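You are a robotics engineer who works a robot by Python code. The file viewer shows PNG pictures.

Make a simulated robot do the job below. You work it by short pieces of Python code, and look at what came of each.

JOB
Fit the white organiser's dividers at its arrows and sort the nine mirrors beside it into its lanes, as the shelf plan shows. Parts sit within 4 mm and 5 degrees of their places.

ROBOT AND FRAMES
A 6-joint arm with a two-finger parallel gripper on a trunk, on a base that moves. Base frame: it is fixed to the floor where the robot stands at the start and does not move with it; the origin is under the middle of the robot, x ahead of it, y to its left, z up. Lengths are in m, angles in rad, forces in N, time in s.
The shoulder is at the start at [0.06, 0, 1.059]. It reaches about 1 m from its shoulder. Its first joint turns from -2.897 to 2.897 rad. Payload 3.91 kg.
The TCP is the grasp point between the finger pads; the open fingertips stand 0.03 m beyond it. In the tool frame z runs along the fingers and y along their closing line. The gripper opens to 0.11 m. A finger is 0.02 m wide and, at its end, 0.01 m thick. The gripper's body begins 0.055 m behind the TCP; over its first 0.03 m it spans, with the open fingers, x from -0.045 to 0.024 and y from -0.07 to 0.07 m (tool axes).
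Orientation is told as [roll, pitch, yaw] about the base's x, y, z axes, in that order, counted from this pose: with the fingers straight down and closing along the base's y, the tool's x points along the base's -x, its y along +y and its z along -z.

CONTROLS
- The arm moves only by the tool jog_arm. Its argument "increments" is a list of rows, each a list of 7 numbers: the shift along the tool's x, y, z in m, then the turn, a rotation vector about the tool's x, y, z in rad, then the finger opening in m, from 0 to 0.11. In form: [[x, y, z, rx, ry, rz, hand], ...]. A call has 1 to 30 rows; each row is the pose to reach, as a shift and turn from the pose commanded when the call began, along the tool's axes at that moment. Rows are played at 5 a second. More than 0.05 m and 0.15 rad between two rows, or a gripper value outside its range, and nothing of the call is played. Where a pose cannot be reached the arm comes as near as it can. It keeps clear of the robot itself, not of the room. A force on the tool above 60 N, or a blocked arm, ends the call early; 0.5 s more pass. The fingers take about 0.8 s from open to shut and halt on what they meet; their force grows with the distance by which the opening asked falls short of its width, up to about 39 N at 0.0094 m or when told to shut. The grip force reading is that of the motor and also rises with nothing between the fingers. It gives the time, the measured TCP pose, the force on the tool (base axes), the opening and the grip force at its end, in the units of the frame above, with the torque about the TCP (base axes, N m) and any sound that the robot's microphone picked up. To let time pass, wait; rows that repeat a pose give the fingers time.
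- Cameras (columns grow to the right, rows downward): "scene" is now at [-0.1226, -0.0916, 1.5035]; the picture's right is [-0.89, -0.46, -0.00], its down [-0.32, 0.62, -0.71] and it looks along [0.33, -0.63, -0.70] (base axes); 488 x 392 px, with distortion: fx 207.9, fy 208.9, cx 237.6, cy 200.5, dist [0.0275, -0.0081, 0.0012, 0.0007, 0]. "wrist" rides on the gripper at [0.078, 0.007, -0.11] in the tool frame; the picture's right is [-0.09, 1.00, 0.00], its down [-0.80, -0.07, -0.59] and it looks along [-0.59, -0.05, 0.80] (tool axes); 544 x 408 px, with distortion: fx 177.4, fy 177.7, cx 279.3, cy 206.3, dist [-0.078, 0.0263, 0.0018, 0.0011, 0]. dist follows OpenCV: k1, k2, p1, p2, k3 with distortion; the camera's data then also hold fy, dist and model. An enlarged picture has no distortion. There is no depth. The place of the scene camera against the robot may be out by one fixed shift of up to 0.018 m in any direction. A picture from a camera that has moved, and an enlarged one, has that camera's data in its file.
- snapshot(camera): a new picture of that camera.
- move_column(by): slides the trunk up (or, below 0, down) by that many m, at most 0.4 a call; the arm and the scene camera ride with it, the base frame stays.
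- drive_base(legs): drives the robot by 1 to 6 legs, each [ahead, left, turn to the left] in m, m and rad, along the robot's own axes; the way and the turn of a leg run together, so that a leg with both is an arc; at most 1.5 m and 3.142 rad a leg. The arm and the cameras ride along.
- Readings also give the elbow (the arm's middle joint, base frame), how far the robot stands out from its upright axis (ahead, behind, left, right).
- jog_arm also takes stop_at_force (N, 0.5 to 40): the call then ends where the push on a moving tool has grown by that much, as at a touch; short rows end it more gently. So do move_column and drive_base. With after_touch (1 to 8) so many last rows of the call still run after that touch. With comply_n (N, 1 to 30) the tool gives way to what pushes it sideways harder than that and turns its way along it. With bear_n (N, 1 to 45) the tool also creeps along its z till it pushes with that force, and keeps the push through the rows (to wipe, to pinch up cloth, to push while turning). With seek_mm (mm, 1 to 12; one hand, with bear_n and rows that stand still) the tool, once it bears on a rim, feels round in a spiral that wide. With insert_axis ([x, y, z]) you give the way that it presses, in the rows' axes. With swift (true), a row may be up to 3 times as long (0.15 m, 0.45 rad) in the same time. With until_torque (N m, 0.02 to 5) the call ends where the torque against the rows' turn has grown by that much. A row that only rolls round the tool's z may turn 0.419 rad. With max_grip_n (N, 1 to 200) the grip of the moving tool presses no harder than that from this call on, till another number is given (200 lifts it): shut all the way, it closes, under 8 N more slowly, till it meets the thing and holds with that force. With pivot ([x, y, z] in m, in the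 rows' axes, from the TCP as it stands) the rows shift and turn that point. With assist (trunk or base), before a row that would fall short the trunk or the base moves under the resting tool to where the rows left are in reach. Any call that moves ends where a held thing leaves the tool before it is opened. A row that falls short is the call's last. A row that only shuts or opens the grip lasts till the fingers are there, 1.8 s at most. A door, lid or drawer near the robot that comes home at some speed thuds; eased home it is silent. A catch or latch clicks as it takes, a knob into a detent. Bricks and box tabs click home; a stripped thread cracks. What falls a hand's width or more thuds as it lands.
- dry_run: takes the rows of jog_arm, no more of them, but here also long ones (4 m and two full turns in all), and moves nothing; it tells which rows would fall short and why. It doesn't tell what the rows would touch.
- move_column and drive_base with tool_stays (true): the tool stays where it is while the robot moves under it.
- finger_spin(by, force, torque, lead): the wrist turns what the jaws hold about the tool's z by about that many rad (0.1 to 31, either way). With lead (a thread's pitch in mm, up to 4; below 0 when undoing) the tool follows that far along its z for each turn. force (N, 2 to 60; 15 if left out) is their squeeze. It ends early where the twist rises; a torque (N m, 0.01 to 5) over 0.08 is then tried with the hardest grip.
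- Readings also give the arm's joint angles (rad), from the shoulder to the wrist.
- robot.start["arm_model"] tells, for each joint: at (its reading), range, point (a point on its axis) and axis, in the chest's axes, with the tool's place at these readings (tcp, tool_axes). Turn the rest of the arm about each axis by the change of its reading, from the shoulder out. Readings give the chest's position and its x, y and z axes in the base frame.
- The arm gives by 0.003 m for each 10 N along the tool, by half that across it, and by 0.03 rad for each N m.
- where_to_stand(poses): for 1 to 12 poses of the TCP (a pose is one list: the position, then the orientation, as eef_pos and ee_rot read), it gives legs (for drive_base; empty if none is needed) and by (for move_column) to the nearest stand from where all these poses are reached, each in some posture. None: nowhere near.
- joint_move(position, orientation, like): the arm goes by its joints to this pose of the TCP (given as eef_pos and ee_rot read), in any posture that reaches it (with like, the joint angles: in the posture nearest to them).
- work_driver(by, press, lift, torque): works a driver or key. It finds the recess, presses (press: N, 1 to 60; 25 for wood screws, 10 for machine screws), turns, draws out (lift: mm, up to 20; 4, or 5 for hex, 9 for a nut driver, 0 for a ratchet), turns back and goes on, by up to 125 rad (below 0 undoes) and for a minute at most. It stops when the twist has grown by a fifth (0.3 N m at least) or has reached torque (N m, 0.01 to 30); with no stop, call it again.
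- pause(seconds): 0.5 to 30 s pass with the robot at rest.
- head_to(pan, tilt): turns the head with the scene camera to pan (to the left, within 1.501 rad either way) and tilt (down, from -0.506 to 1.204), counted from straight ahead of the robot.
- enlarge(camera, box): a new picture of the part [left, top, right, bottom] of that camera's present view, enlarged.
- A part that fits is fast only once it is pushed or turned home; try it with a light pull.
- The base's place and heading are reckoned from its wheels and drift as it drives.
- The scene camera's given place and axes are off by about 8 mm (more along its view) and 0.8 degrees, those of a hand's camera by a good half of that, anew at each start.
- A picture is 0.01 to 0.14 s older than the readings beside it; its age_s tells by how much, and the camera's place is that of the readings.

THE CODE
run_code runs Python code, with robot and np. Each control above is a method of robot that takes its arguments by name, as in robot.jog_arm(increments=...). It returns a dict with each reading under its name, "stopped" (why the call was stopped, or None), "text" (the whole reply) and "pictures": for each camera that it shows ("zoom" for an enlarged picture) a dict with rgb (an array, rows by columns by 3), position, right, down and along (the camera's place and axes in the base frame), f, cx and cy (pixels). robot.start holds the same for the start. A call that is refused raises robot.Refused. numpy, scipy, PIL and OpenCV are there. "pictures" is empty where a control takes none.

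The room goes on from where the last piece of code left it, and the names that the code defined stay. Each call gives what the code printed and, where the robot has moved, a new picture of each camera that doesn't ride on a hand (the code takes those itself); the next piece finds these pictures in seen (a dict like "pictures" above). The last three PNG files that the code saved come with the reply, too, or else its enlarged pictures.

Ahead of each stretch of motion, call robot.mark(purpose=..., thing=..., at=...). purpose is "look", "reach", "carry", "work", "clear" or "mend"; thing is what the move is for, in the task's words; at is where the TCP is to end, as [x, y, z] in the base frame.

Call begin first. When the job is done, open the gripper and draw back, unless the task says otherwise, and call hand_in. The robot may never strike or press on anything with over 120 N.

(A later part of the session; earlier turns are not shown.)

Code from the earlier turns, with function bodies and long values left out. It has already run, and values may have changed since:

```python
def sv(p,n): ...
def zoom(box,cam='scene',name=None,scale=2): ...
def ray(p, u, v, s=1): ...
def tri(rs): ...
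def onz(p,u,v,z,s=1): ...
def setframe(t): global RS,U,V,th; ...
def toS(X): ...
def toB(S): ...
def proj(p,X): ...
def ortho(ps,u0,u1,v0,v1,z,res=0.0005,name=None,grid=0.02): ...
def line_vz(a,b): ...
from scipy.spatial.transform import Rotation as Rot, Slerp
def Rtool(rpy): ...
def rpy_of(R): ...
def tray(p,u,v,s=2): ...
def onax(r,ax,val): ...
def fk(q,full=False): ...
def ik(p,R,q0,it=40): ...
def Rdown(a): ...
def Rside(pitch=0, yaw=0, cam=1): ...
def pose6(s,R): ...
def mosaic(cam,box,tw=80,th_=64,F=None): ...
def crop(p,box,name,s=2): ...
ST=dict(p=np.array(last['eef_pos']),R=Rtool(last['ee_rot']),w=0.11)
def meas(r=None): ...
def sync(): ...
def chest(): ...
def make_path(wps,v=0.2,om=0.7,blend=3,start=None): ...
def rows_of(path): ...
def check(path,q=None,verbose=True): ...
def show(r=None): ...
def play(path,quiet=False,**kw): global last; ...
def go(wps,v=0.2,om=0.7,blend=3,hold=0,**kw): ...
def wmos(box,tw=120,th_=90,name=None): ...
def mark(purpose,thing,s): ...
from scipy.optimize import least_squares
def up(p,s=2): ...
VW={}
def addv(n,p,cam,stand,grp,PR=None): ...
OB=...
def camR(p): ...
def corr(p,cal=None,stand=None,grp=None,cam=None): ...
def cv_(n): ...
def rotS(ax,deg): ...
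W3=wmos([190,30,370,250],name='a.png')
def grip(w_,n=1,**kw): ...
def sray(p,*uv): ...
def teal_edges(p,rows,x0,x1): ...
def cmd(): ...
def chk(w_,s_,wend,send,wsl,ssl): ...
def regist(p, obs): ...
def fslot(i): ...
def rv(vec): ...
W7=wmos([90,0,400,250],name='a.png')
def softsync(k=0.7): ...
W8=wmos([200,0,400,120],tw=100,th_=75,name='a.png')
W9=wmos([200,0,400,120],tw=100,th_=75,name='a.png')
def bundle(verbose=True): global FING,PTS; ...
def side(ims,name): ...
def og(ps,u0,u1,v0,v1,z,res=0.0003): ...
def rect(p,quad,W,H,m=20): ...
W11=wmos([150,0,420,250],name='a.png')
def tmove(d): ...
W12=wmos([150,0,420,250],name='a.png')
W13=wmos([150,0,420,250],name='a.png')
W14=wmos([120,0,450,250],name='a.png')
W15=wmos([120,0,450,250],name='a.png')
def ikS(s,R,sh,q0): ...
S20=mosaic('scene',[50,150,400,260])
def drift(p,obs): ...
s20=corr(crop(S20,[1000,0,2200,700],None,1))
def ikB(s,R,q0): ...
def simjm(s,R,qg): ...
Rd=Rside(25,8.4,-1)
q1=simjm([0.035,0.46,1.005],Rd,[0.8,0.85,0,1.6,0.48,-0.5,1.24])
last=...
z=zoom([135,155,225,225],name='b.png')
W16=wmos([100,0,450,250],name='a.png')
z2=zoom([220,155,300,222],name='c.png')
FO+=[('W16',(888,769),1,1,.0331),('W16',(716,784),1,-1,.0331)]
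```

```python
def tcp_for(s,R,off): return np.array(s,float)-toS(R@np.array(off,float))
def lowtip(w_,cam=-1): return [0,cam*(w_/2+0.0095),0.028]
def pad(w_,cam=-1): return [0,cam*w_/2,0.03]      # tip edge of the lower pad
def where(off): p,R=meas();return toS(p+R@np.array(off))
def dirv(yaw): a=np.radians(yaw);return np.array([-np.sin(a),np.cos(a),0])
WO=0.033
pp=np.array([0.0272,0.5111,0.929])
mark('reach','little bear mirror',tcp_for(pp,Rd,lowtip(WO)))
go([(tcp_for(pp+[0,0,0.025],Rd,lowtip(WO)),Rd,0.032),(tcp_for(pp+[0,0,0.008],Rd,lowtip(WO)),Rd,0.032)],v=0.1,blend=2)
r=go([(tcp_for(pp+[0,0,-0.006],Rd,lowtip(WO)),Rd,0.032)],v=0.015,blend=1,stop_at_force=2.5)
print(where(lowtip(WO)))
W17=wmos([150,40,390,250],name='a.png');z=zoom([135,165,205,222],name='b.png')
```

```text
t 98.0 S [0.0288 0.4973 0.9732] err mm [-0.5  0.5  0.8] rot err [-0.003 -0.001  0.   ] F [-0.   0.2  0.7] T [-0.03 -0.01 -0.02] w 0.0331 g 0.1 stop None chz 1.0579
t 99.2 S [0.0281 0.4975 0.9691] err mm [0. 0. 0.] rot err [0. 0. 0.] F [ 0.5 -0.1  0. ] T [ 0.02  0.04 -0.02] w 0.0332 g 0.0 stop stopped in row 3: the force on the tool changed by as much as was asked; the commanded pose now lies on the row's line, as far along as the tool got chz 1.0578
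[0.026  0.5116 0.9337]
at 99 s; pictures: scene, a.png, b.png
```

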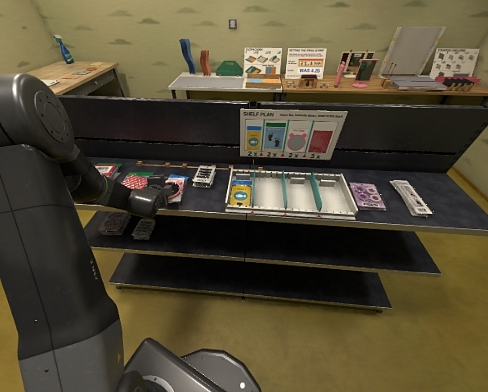

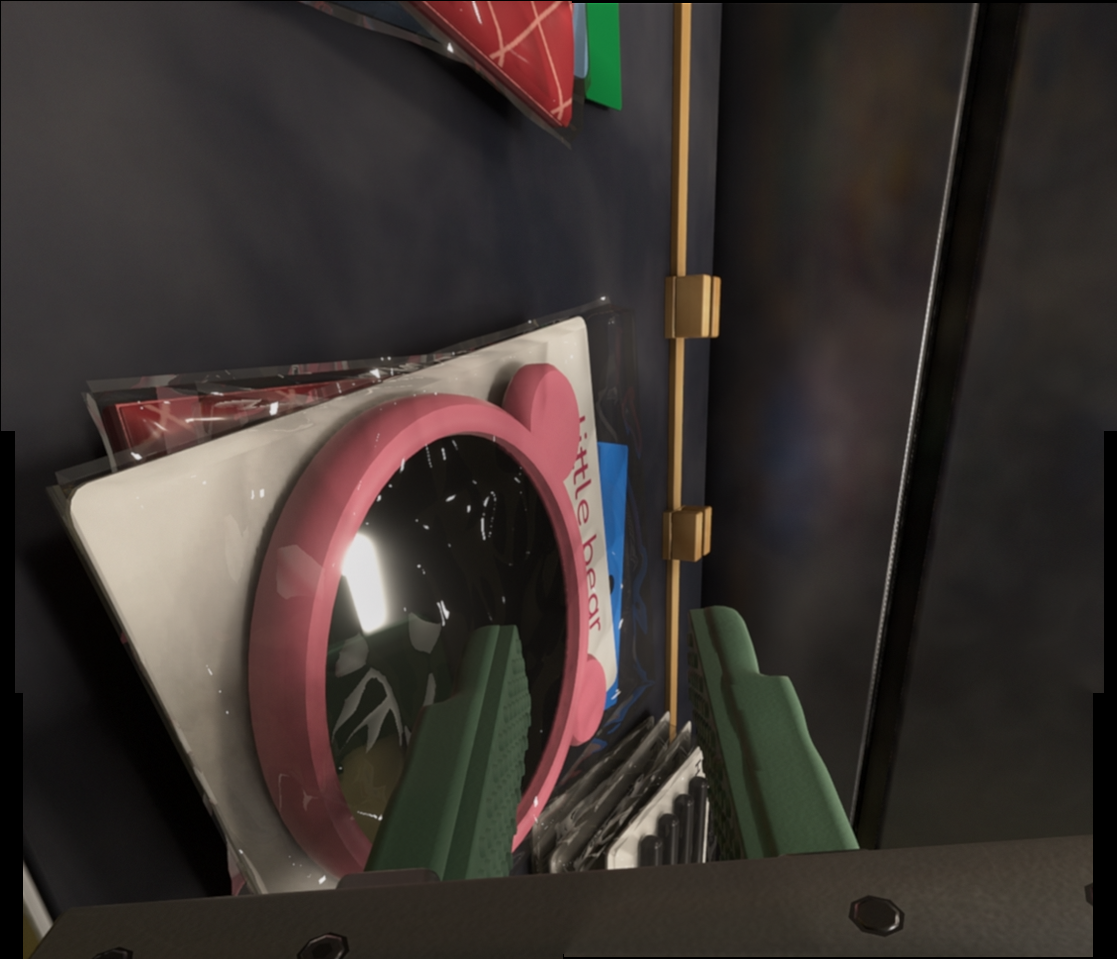

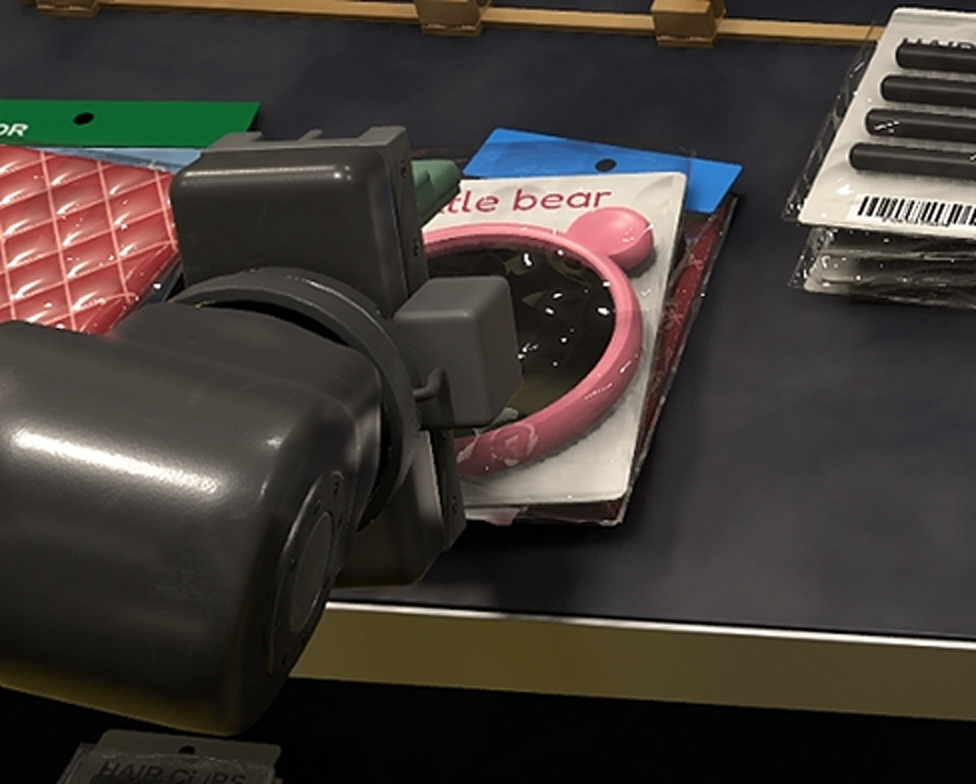

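```python
def drag(dv,N=3,v=0.03,R=None):
    path=[(ST['p'],ST['R'],ST['w'])]+make_path([(cmd()+dv,R,None)],v=v,blend=1)
    ax=[float(x) for x in ST['R'].T@np.array([0,0,-1.])]
    r=play(path,bear_n=N,insert_axis=ax)
    ST['p']=np.array([ST['p'][0],ST['p'][1],meas()[0][2]-0.0005])
    return r
mark('work','little bear mirror',cmd()-0.028*dirv(8.4))
r=drag(-0.028*dirv(8.4));print(r['text'][-400:]);print(where(lowtip(WO)))
W17=wmos([150,40,390,250],name='a.png');z=zoom([135,165,205,222],name='b.png')
```

```text
t 101.0 S [0.0331 0.4698 0.9696] err mm [0.9 0.  0.5] rot err [ 0.005  0.001 -0.003] F [-0.3  0.4  3. ] T [ 0.08 -0.01 -0.03] w 0.0331 g 0.1 stop None chz 1.0578
0.442, -0.532, 1.286]
elbow: [-0.008, -0.1339, 1.3931]
joints allow a turn about the tool's z of: [1.745, -4.189]
trunk travel left (down, up): [-0.474, 0.066]
robot x, y, heading: [-0.2647, 0.059, 0.003]
stands out: [0.445, 0.28, 0.28, 0.545]
chest position: [-0.2627, 0.0564, 1.0578]
chest axes: [[1.0, 0.004, -0.0006], [-0.004, 1.0, 0.0013], [0.0006, -0.0013, 1.0]]
head pan, tilt: [-1.089, 0.773]
[0.031  0.4841 0.9342]
at 101 s; pictures: scene, a.png, b.png
```

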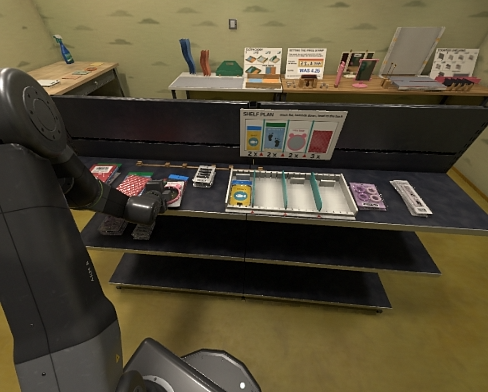

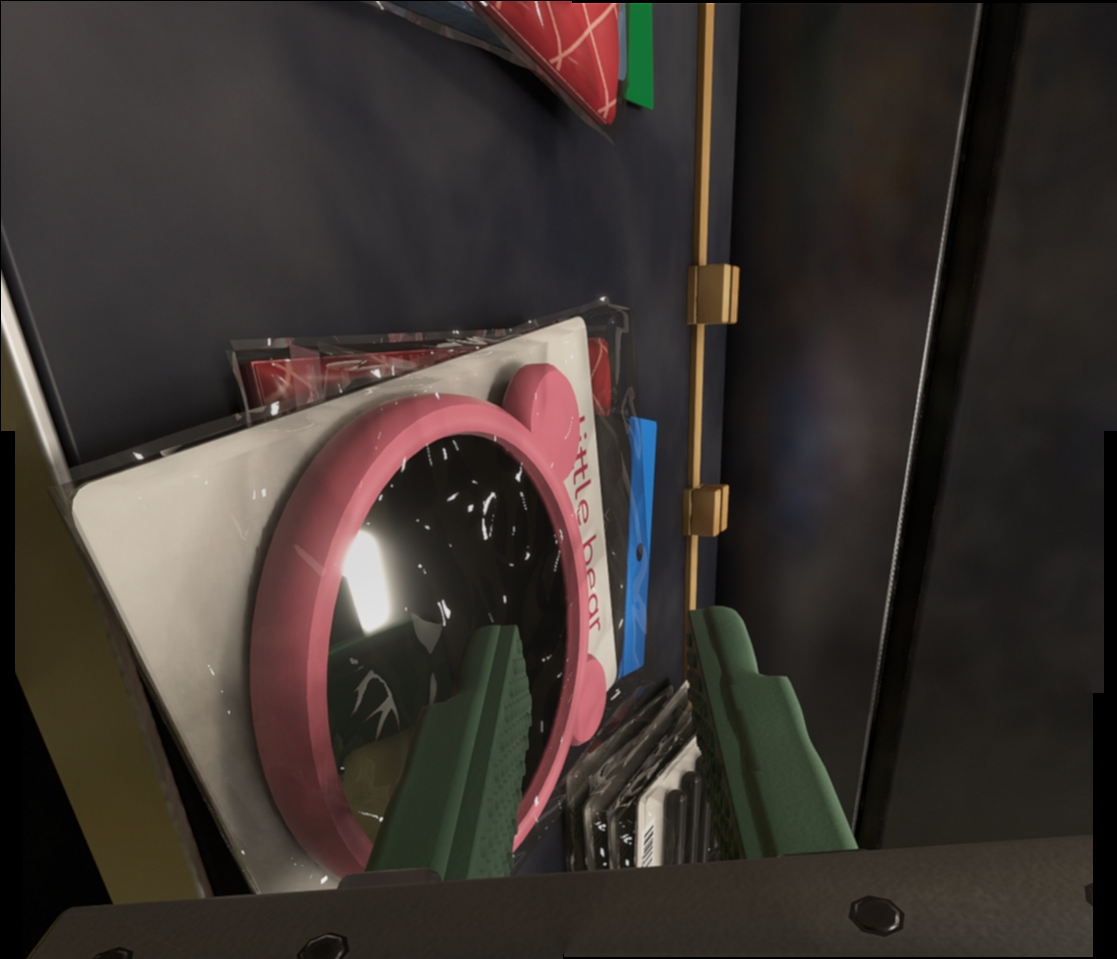

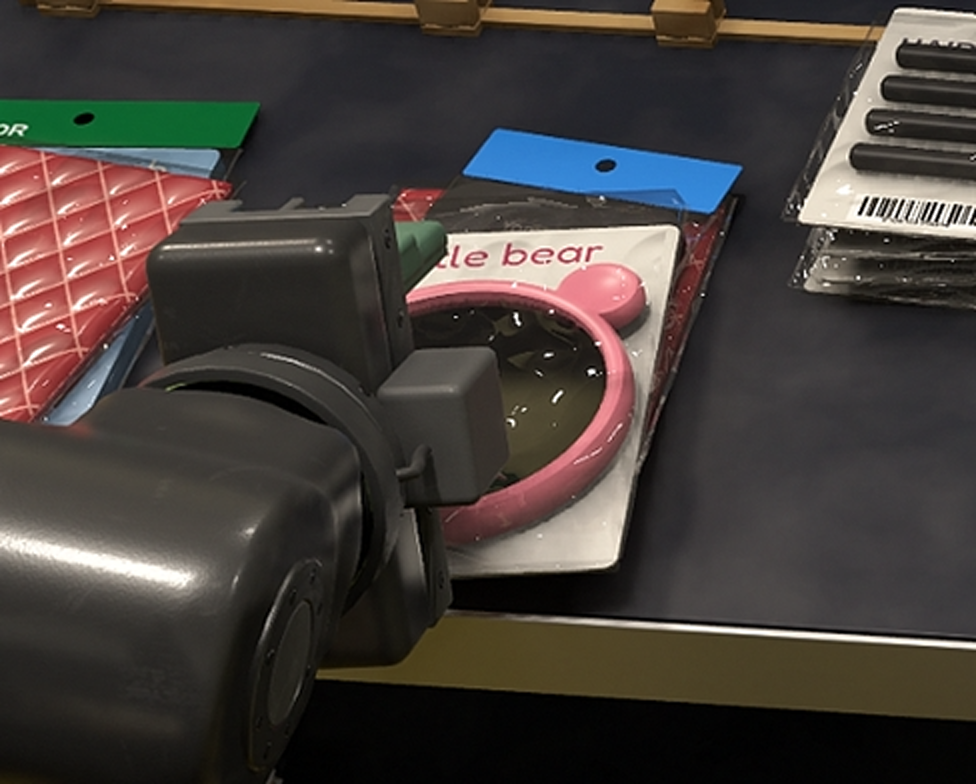

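```python
def goround(foot,yaw,ztop,zpad,w_,cam=-1,back=0.012):
    d=dirv(yaw);f=np.array([foot[0],foot[1],0.])
    R1=Rside(8,yaw,cam);R2=Rside(0,yaw,cam)
    return go([(cmd()+[0,0,0.009],None,None,0.05),(tcp_for(f-(back+0.006)*d+[0,0,ztop+0.010],R1,lowtip(w_,cam)),R1,w_,0.13),(tcp_for(f-back*d+[0,0,zpad],R2,pad(w_,cam)),R2,w_,0.09)],blend=2)
foot=np.array([0.0402,0.4292,0])
mark('reach','little bear mirror',foot-0.003*dirv(8.4)+[0,0,0.925])
goround(foot,8.4,0.933,0.914,0.022)
print(where(pad(last['width'])))
W18=wmos([210,60,370,250],tw=90,th_=68,name='a.png');z=zoom([135,165,205,222],name='b.png')
```

```text
t 102.9 S [0.0457 0.3878 0.9245] err mm [-0.6  0.1 -0.5] rot err [0.005 0.004 0.   ] F [ 0.1 -0.7  0.3] T [ 0.02 -0.01  0.01] w 0.0223 g 0.1 stop None chz 1.0579
[0.0413 0.4175 0.9135]
at 103 s; pictures: scene, a.png, b.png
```

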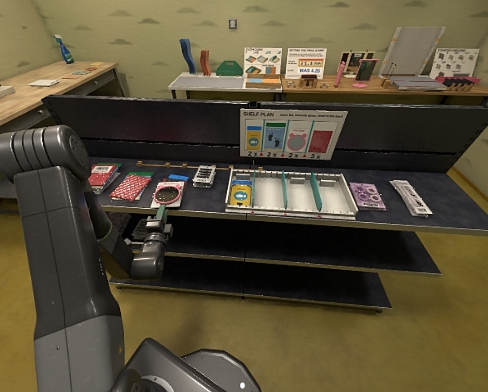

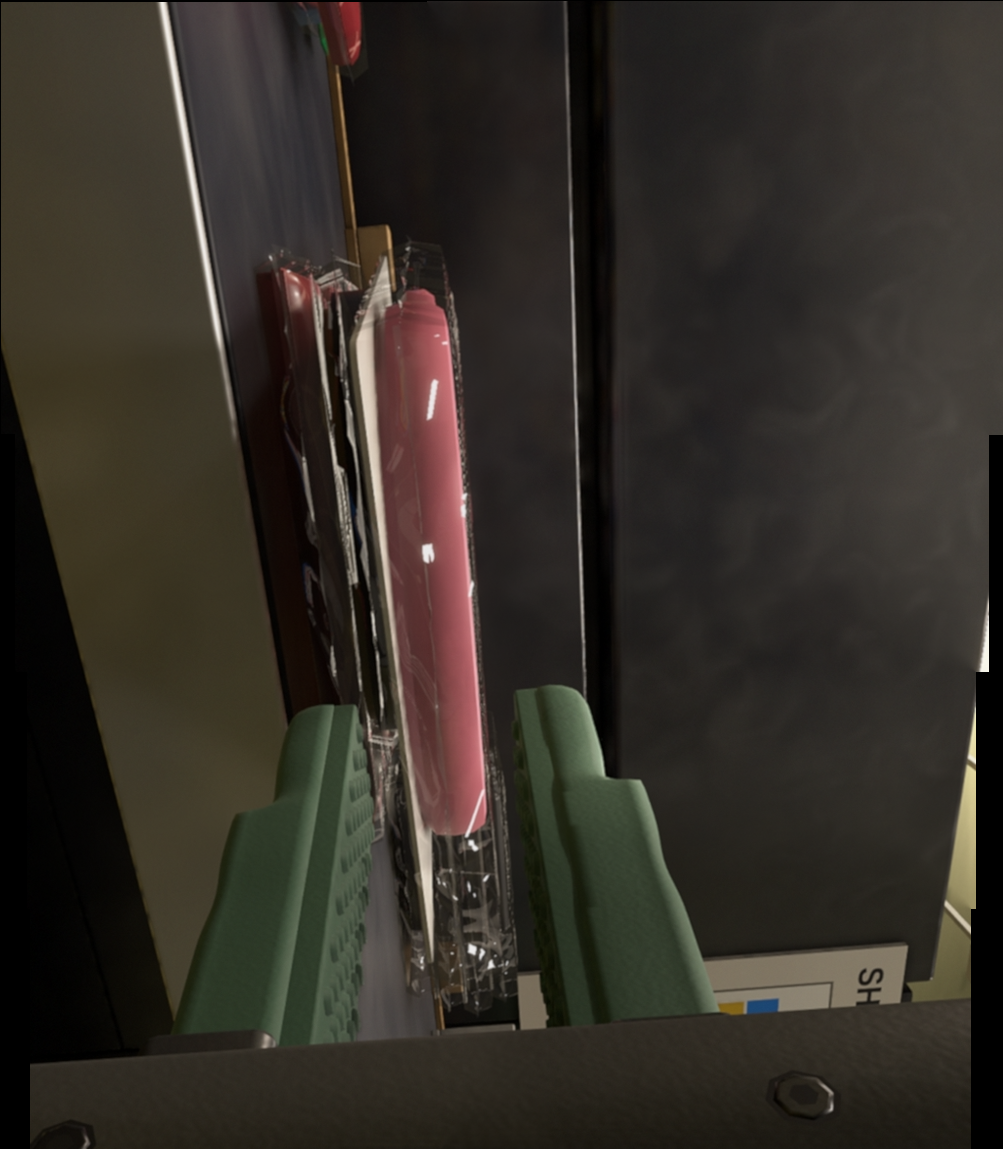

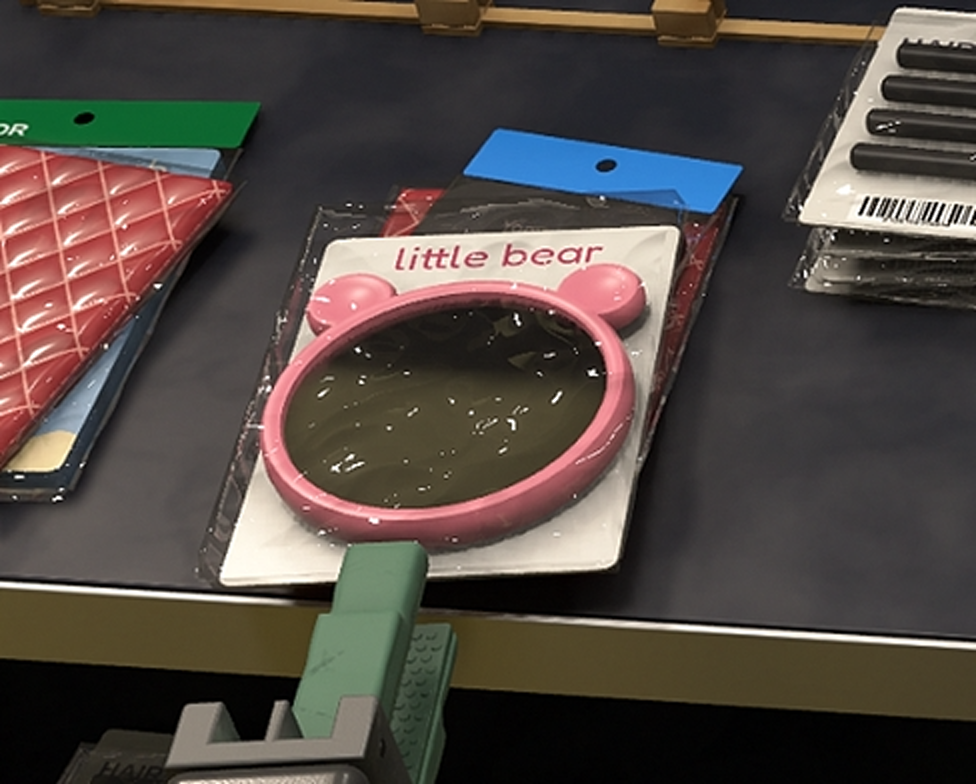

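```python
def wt(W,uv,zt):
    w_=corr(W);o,d=ray(w_,*uv)
    Rc=camR(w_);Rt=Rc@RCT.T;return onax((PCT,Rt.T@d),2,zt)
# calibrated wrist camera pose in the tool frame, averaged over the views
ws=[corr(VW[n]) for n in VW if VW[n]['cam']=='wrist' and n[0]=='W']+[corr(x) for x in (W3,W7,W8,W9,W11,W12,W13,W14,W15,W17,W18)]
PCT=np.mean([x['R'].T@(x['position']-x['P']) for x in ws],0);RCT=Rot.from_matrix([x['R'].T@camR(x) for x in ws]).mean().as_matrix()
print(PCT,np.std([x['R'].T@(x['position']-x['P']) for x in ws],0))
print('lower tip',wt(W18,(357,704),0.03),'upper tip',wt(W18,(515,690),0.03))
print('card edge',wt(W18,(393,660),0.042),wt(W18,(355,335),0.042),'frame top',wt(W18,(466,520),0.07),'shelf edge',wt(W18,(272,640),0.049))
def quad(p,uvs,z):
    Q=np.array([toS(onz(p,*uv,z)) for uv in uvs]) # FL, FR, BR, BL
    f=(Q[0]+Q[1])/2;h=(Q[2]+Q[3])/2;d=h-f;x=(Q[1]+Q[2]-Q[0]-Q[3])/2
    print('foot',f,'head',h,'len %.4f wid %.4f'%(np.linalg.norm(d),np.linalg.norm(x)),'yaw %.2f %.2f'%(np.degrees(np.arctan2(-d[0],d[1])),np.degrees(np.arctan2(x[1],x[0]))))
    return Q
zs=up(corr(z,cam='scene'))
quad(zs,[(217,586),(618,567),(680,225),(328,240)],0.918)
print(toS(onz(zs,381,545,0.9455)))
```

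```text
[ 0.0759  0.0051 -0.1106] [0.0012 0.0005 0.0008]
lower tip [ 0.0095 -0.0121  0.03  ] upper tip [0.0096 0.0116 0.03  ]
card edge [ 0.0109 -0.0068  0.042 ] [ 0.0566 -0.0067  0.042 ] frame top [0.0233 0.0064 0.07  ] shelf edge [ 0.0131 -0.0267  0.049 ]
foot [0.0402 0.4299 0.918 ] head [0.0183 0.578  0.918 ] len 0.1497 wid 0.1101 yaw 8.40 8.44
[0.0417 0.4156 0.9455]
at 103 s; pictures: none, as the robot has not moved
```

```python
r=go([(tmove([-0.0005,0,0.0395]),None,0.022)],v=0.025,blend=1,stop_at_force=4)
if not r['stopped']:
    grip(0.0,max_grip_n=18)
W18=wmos([210,60,370,250],tw=90,th_=68,name='a.png');z=zoom([135,165,205,222],name='b.png')
print(where([0,0,0.03]))
```

```text
t 105.2 S [0.0402 0.4277 0.9244] err mm [-0.9  0.9 -0.6] rot err [0.003 0.002 0.   ] F [-0.3 -0.6  0.6] T [-0.02 -0.01  0.01] w 0.0223 g 0.0 stop None chz 1.0578
t 106.7 S [0.0404 0.4267 0.9252] err mm [-0.7 -0.1  0.2] rot err [ 0.007  0.002 -0.001] F [-0.2 -0.1  1.5] T [ 0.03 -0.03 -0.01] w 0.0146 g 15.2 stop None chz 1.0578
[0.036  0.4563 0.9254]
at 107 s; pictures: scene, a.png, b.png
```

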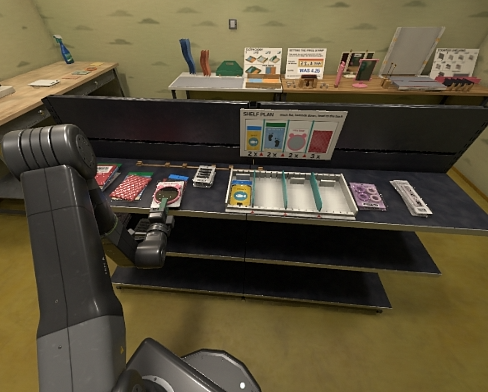

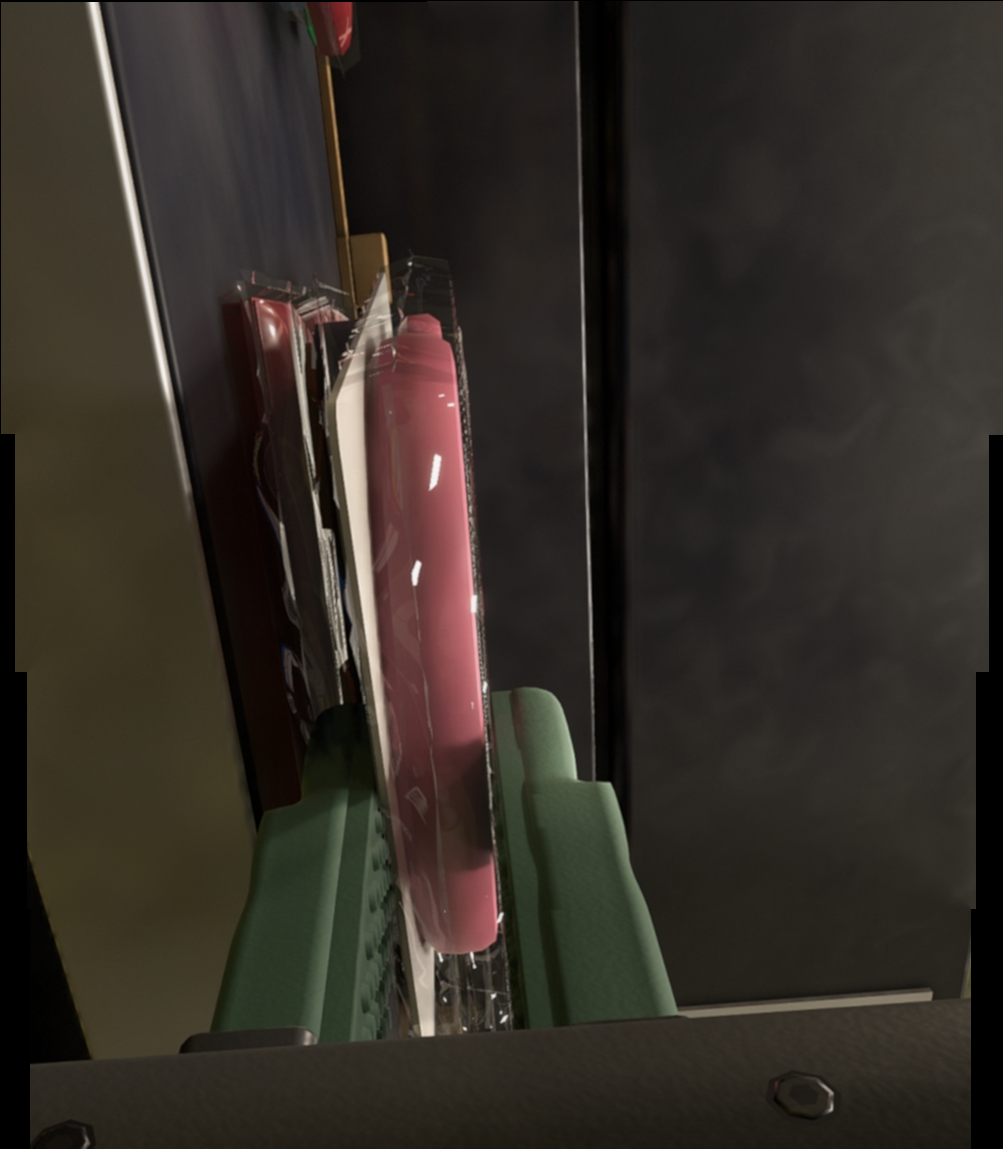

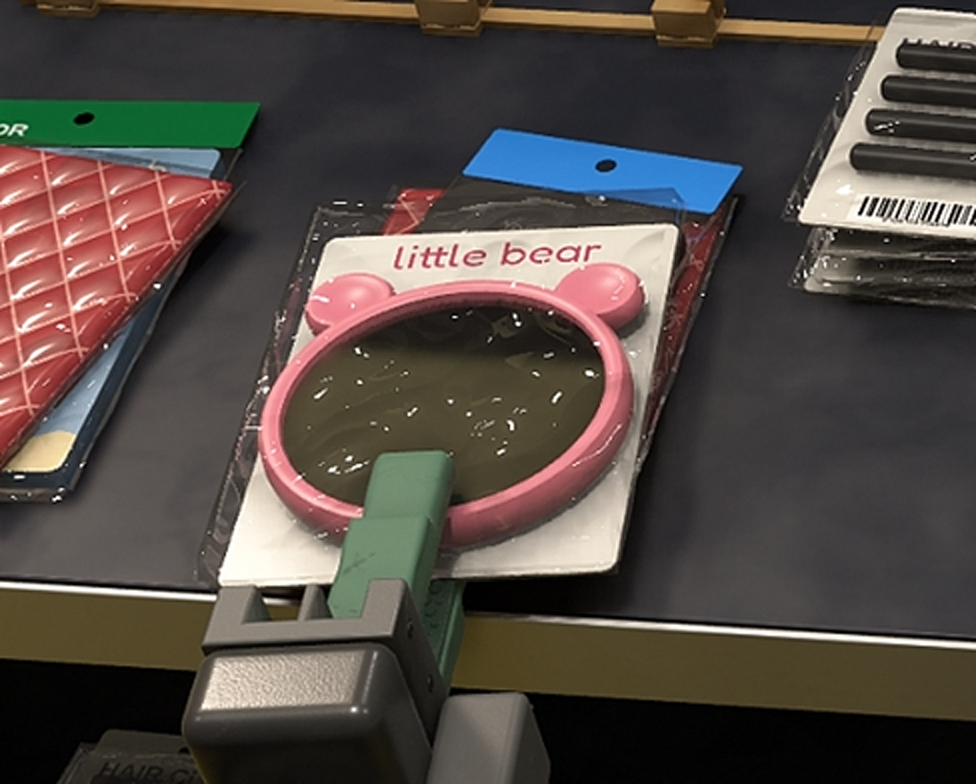

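```python
YL=-0.3
LANE={1:0.3262,2:0.4389,3:0.5640,4:0.6891}
def wall_out(u): return 0.4511-(u-0.28)*0.005
def wall_in(u): return wall_out(u)+0.0118
def wall_top(u): return 0.9170+(u-0.3)*0.002
softsync(0.5)
RH=Rside(0,YL,-1)
mark('carry','little bear mirror',[LANE[3],0.418,0.930])
path=make_path([(cmd()+[0.003,-0.003,0.045],None,0,0.1),([0.16,0.422,0.985],Rside(0,4,-1),0),([LANE[3]-0.03,0.418,0.985],RH,0),([LANE[3],0.417,0.968],RH,0,0.1)],v=0.21)
check(path);t=robot.dry_run(increments=rows_of(path))['text'];print(t)
if 'every row' in t:
    play(path)
    W19=wmos([170,60,330,250],tw=90,th_=68,name='a.png');z=zoom([265,160,345,235],name='b.png')
```

```text
rows 18 ik err 0.0001 max dq [0.11 0.05 0.   0.07 0.11 0.03 0.05] 
 qmin [ 0.75  0.95  0.    1.56 -0.83 -1.4   1.5 ] qmax [ 1.95  1.12  0.    1.99  0.29 -1.24  1.91] qend [ 1.95  1.12  0.    1.56 -0.83 -1.24  1.91]
every row is in reach
t 111.4 S [0.5656 0.416  0.9677] err mm [ 1.6 -1.  -0.3] rot err [-0.003  0.    -0.002] F [-0.   0.2 -0.8] T [-0.01  0.01  0.02] w 0.0146 g 14.8 stop None chz 1.0593
at 111 s; pictures: scene, a.png, b.png
```

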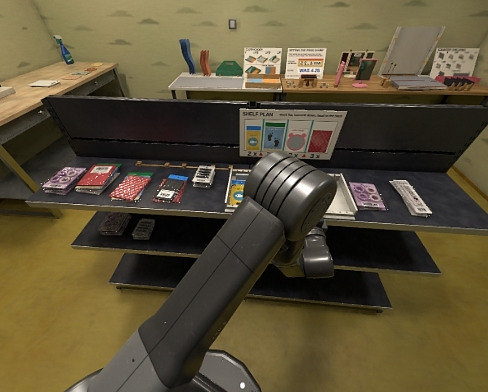

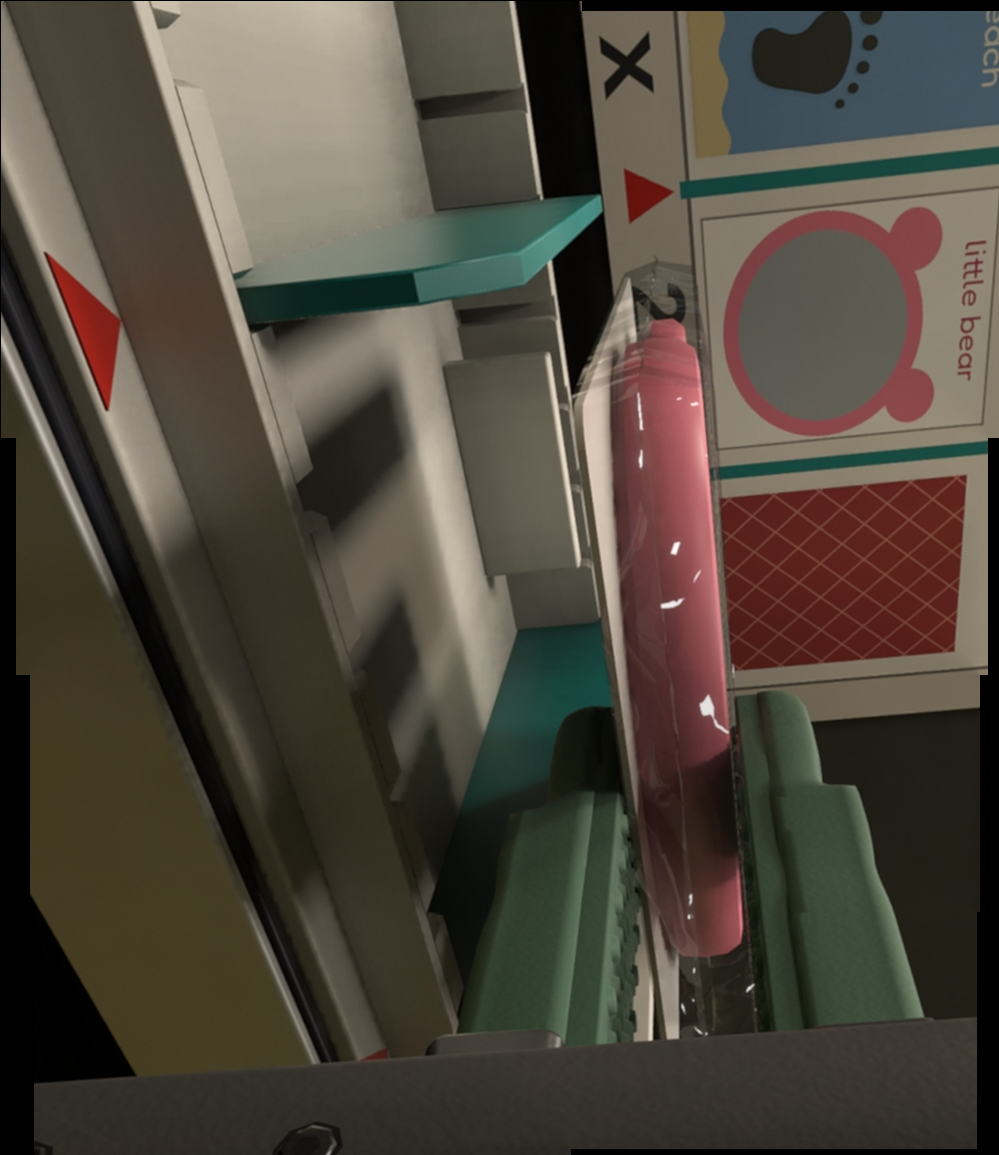

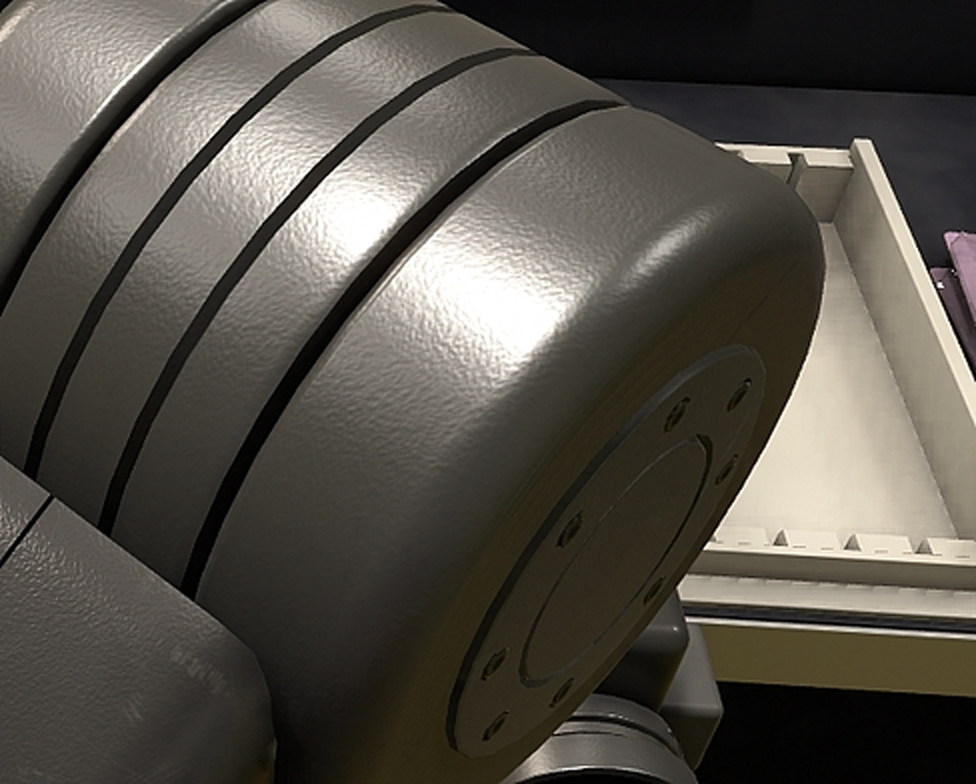

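```python
def locate(W,obs):
    p=corr(W);Rc=camR(p)
    def cam(x):
        q=dict(p);R=Rot.from_rotvec(x[3:]).as_matrix()@Rc;q.update(position=p['position']+x[:3],right=R[:,0],down=R[:,1],along=R[:,2]);return q
    def res(x): return np.r_[np.ravel([(proj(cam(x),PTS[n] if isinstance(n,str) else toB(n))-uv)/3 for n,uv in obs]),x[:3]/0.002,x[3:]/0.003]
    x=least_squares(res,np.zeros(6),x_scale=0.001).x;q=cam(x);Rt=camR(q)@RCT.T;P=q['position']-Rt@PCT
    print('TCP',toS(P),'minus reading',(toS(P-meas()[0])*1000).round(1),'z axis',toS(Rt[:,2]),'x axis',toS(Rt[:,0]),'res px',(3*np.abs(res(x)[:-6]).max()).round(1))
    return P,Rt
P,Rt=locate(W19,[('a2L',(45,252)),('a2R',(108,411)),('s3TFL',(548,353)),('s3TFR',(578,567)),('s3BFL',(445,366)),('s3BFR',(487,575))])
print('card corners in hand',wt(W19,(579,397),0.004),wt(W19,(631,273),0.153))
```

```text
TCP [0.5662 0.4164 0.968 ] minus reading [0.7 0.4 0.3] z axis [ 0.009   1.     -0.0019] x axis [-1.      0.009   0.0019] res px 6.7
card corners in hand [ 0.0564 -0.0067  0.004 ] [ 0.0548 -0.0068  0.153 ]
at 111 s; pictures: none, as the robot has not moved
```

```python
def lower_in(lane,beta,du=0,dyaw=0,cam=-1,gap=0.003):
    u=LANE[lane];R=Rside(beta,YL+dyaw,cam);w_=last['width']
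    tip=np.array([u+du,wall_out(u)-gap,wall_top(u)+(0.0118+gap)*np.tan(np.radians(beta))])
    T=tcp_for(tip,R,pad(w_,cam))
    go([(T+[0,0,0.007],R,0)],v=0.06,om=0.3,blend=2)
    r=go([(T+[0,0,-0.004],R,0)],v=0.015,blend=1,stop_at_force=2.5)
    print('pad tip',where(pad(w_,cam)),'aim',tip);return r
softsync(0.9)
lower_in(3,6.8,du=-0.0003)
W19=wmos([190,60,350,250],tw=90,th_=68,name='a.png')
```

```text
t 112.4 S [0.562  0.4194 0.9369] err mm [-1.6  1.6 -0.2] rot err [0.002 0.005 0.004] F [ 0.3 -0.5 -0.7] T [-0.03 -0.02  0.  ] w 0.0146 g 15.0 stop None chz 1.0592
t 114.0 S [0.5635 0.4184 0.93  ] err mm [0. 0. 0.] rot err [0. 0. 0.] F [-1.4  0.4  0.2] T [-0.02 -0.05  0.02] w 0.0146 g 15.0 stop stopped in row 5: the force on the tool changed by as much as was asked; the commanded pose now lies on the row's line, as far along as the tool got chz 1.0592
pad tip [0.5636 0.4474 0.9193] aim [0.5637 0.4467 0.9193]
at 114 s; pictures: scene, a.png
```

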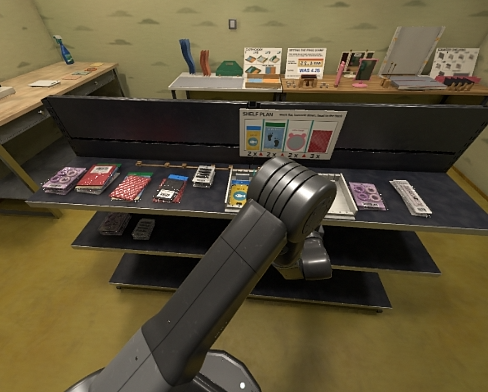

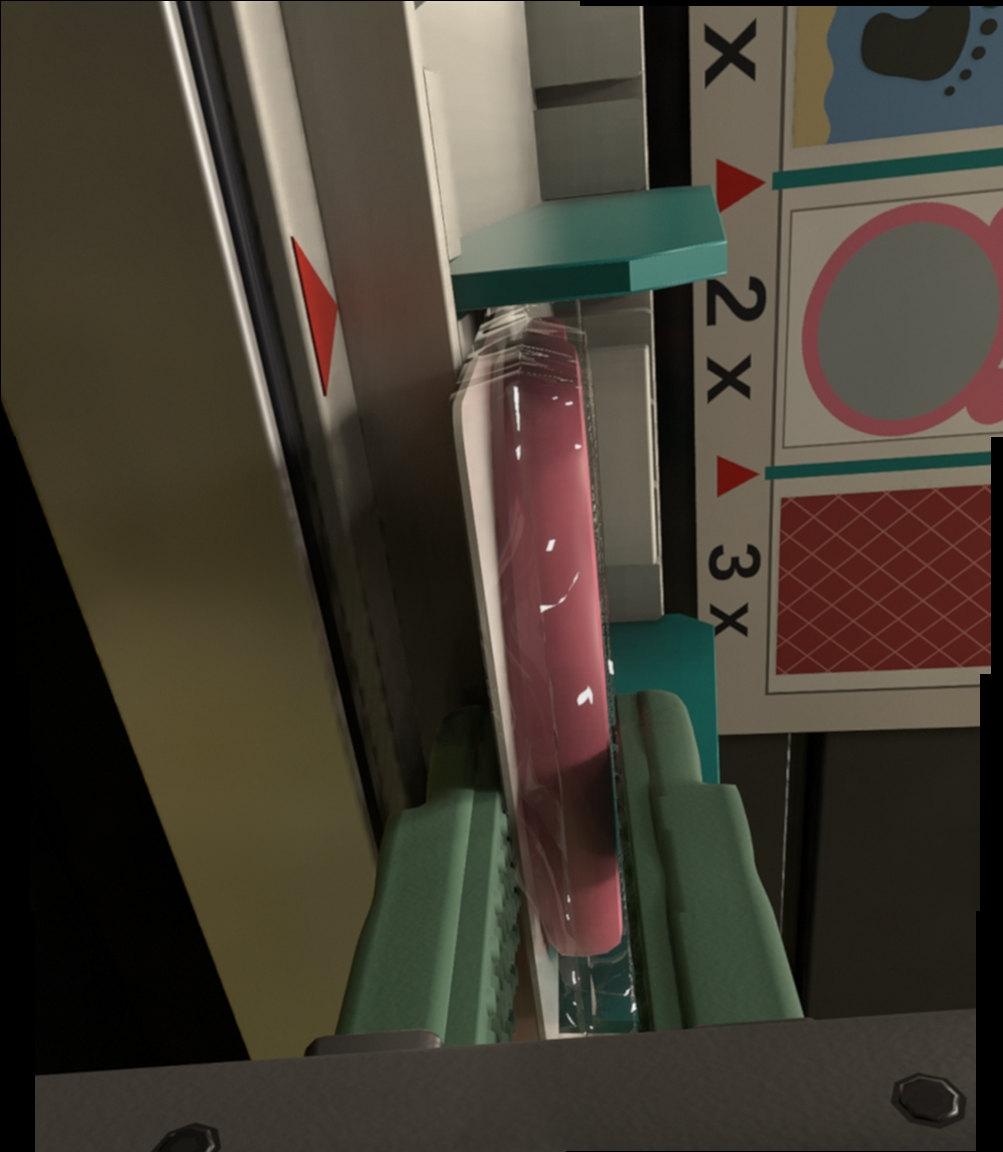

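```python
def slip_off(lane,depth,w1,cam=-1,clear=0.0025,beta=7):
    u=LANE[lane];R=Rside(beta,YL,cam)
    grip(w1,max_grip_n=200)
    a=tmove([0,0,-(depth+0.011)]);tip=toS(toB(a)+ST['R']@np.array(pad(w1,cam)))
    T=tcp_for([u,tip[1],wall_top(u)+0.010+clear],R,pad(w1,cam))
    go([(a,None,w1,0.06),(T,R,w1,0.04)],blend=1)
    print('pad tip',where(pad(last['width'],cam)))
def push_in(lane,cam=-1,clear=0.0025,over=0.004,beta=7,du=0):
    u=LANE[lane];R=Rside(beta,YL,cam);w1=last['width']
    T=tcp_for([u+du,wall_in(u)+over,wall_top(u)+0.010+clear],R,pad(w1,cam))
    r=go([(T,R,None)],v=0.025,blend=1,stop_at_force=3)
    print('pad tip',where(pad(w1,cam)),'wall in',wall_in(u));return r
mark('work','little bear mirror',[LANE[3],0.437,0.944])
slip_off(3,0.027,0.0215)
W19=wmos([190,60,350,250],tw=90,th_=68,name='a.png')
```

```text
t 114.8 S [0.5624 0.4185 0.9305] err mm [-1.1  0.1  0.5] rot err [ 0.     0.002 -0.   ] F [-0.4 -0.6 -0.6] T [-0.02 -0.    0.02] w 0.0214 g 0.1 stop None chz 1.0592
t 116.6 S [0.5623 0.3791 0.9435] err mm [-1.6 -1.6 -0.9] rot err [-0.003  0.001 -0.002] F [-0.6  0.2 -0.3] T [-0.02 -0.   -0.01] w 0.0214 g 0.1 stop None chz 1.0593
pad tip [0.5624 0.4076 0.9291]
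at 117 s; pictures: scene, a.png
```

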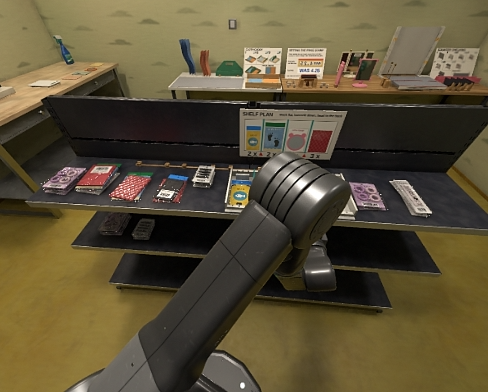

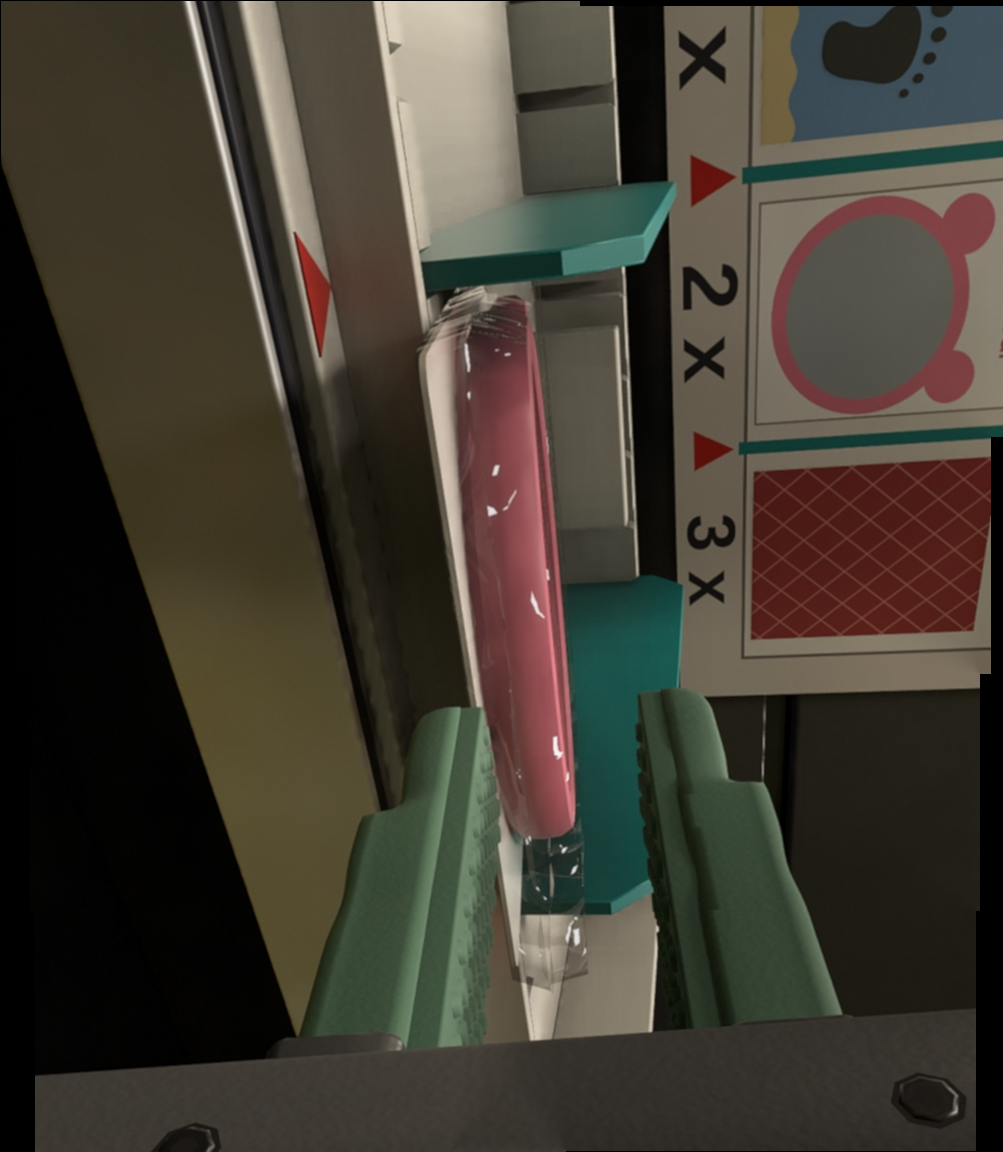

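```python
print(wt(W19,(470,690),0.044),wt(W19,(482,708),0.03))
push_in(3,clear=0.003,over=0.0045,du=0.0005)
W19=wmos([190,60,350,250],tw=90,th_=68,name='a.png')
z=zoom([145,168,200,212],name='b.png')
```

```text
[ 0.0059 -0.0154  0.044 ] [ 0.0092 -0.0121  0.03  ]
t 119.5 S [0.562  0.4376 0.9442] err mm [-2.3  0.1 -0.6] rot err [-0.003  0.001 -0.002] F [0.8 0.1 1.1] T [ 0.01 -0.   -0.03] w 0.0214 g 0.1 stop None chz 1.0593
pad tip [0.5622 0.466  0.9298] wall in 0.46148
at 119 s; pictures: scene, a.png, b.png
```

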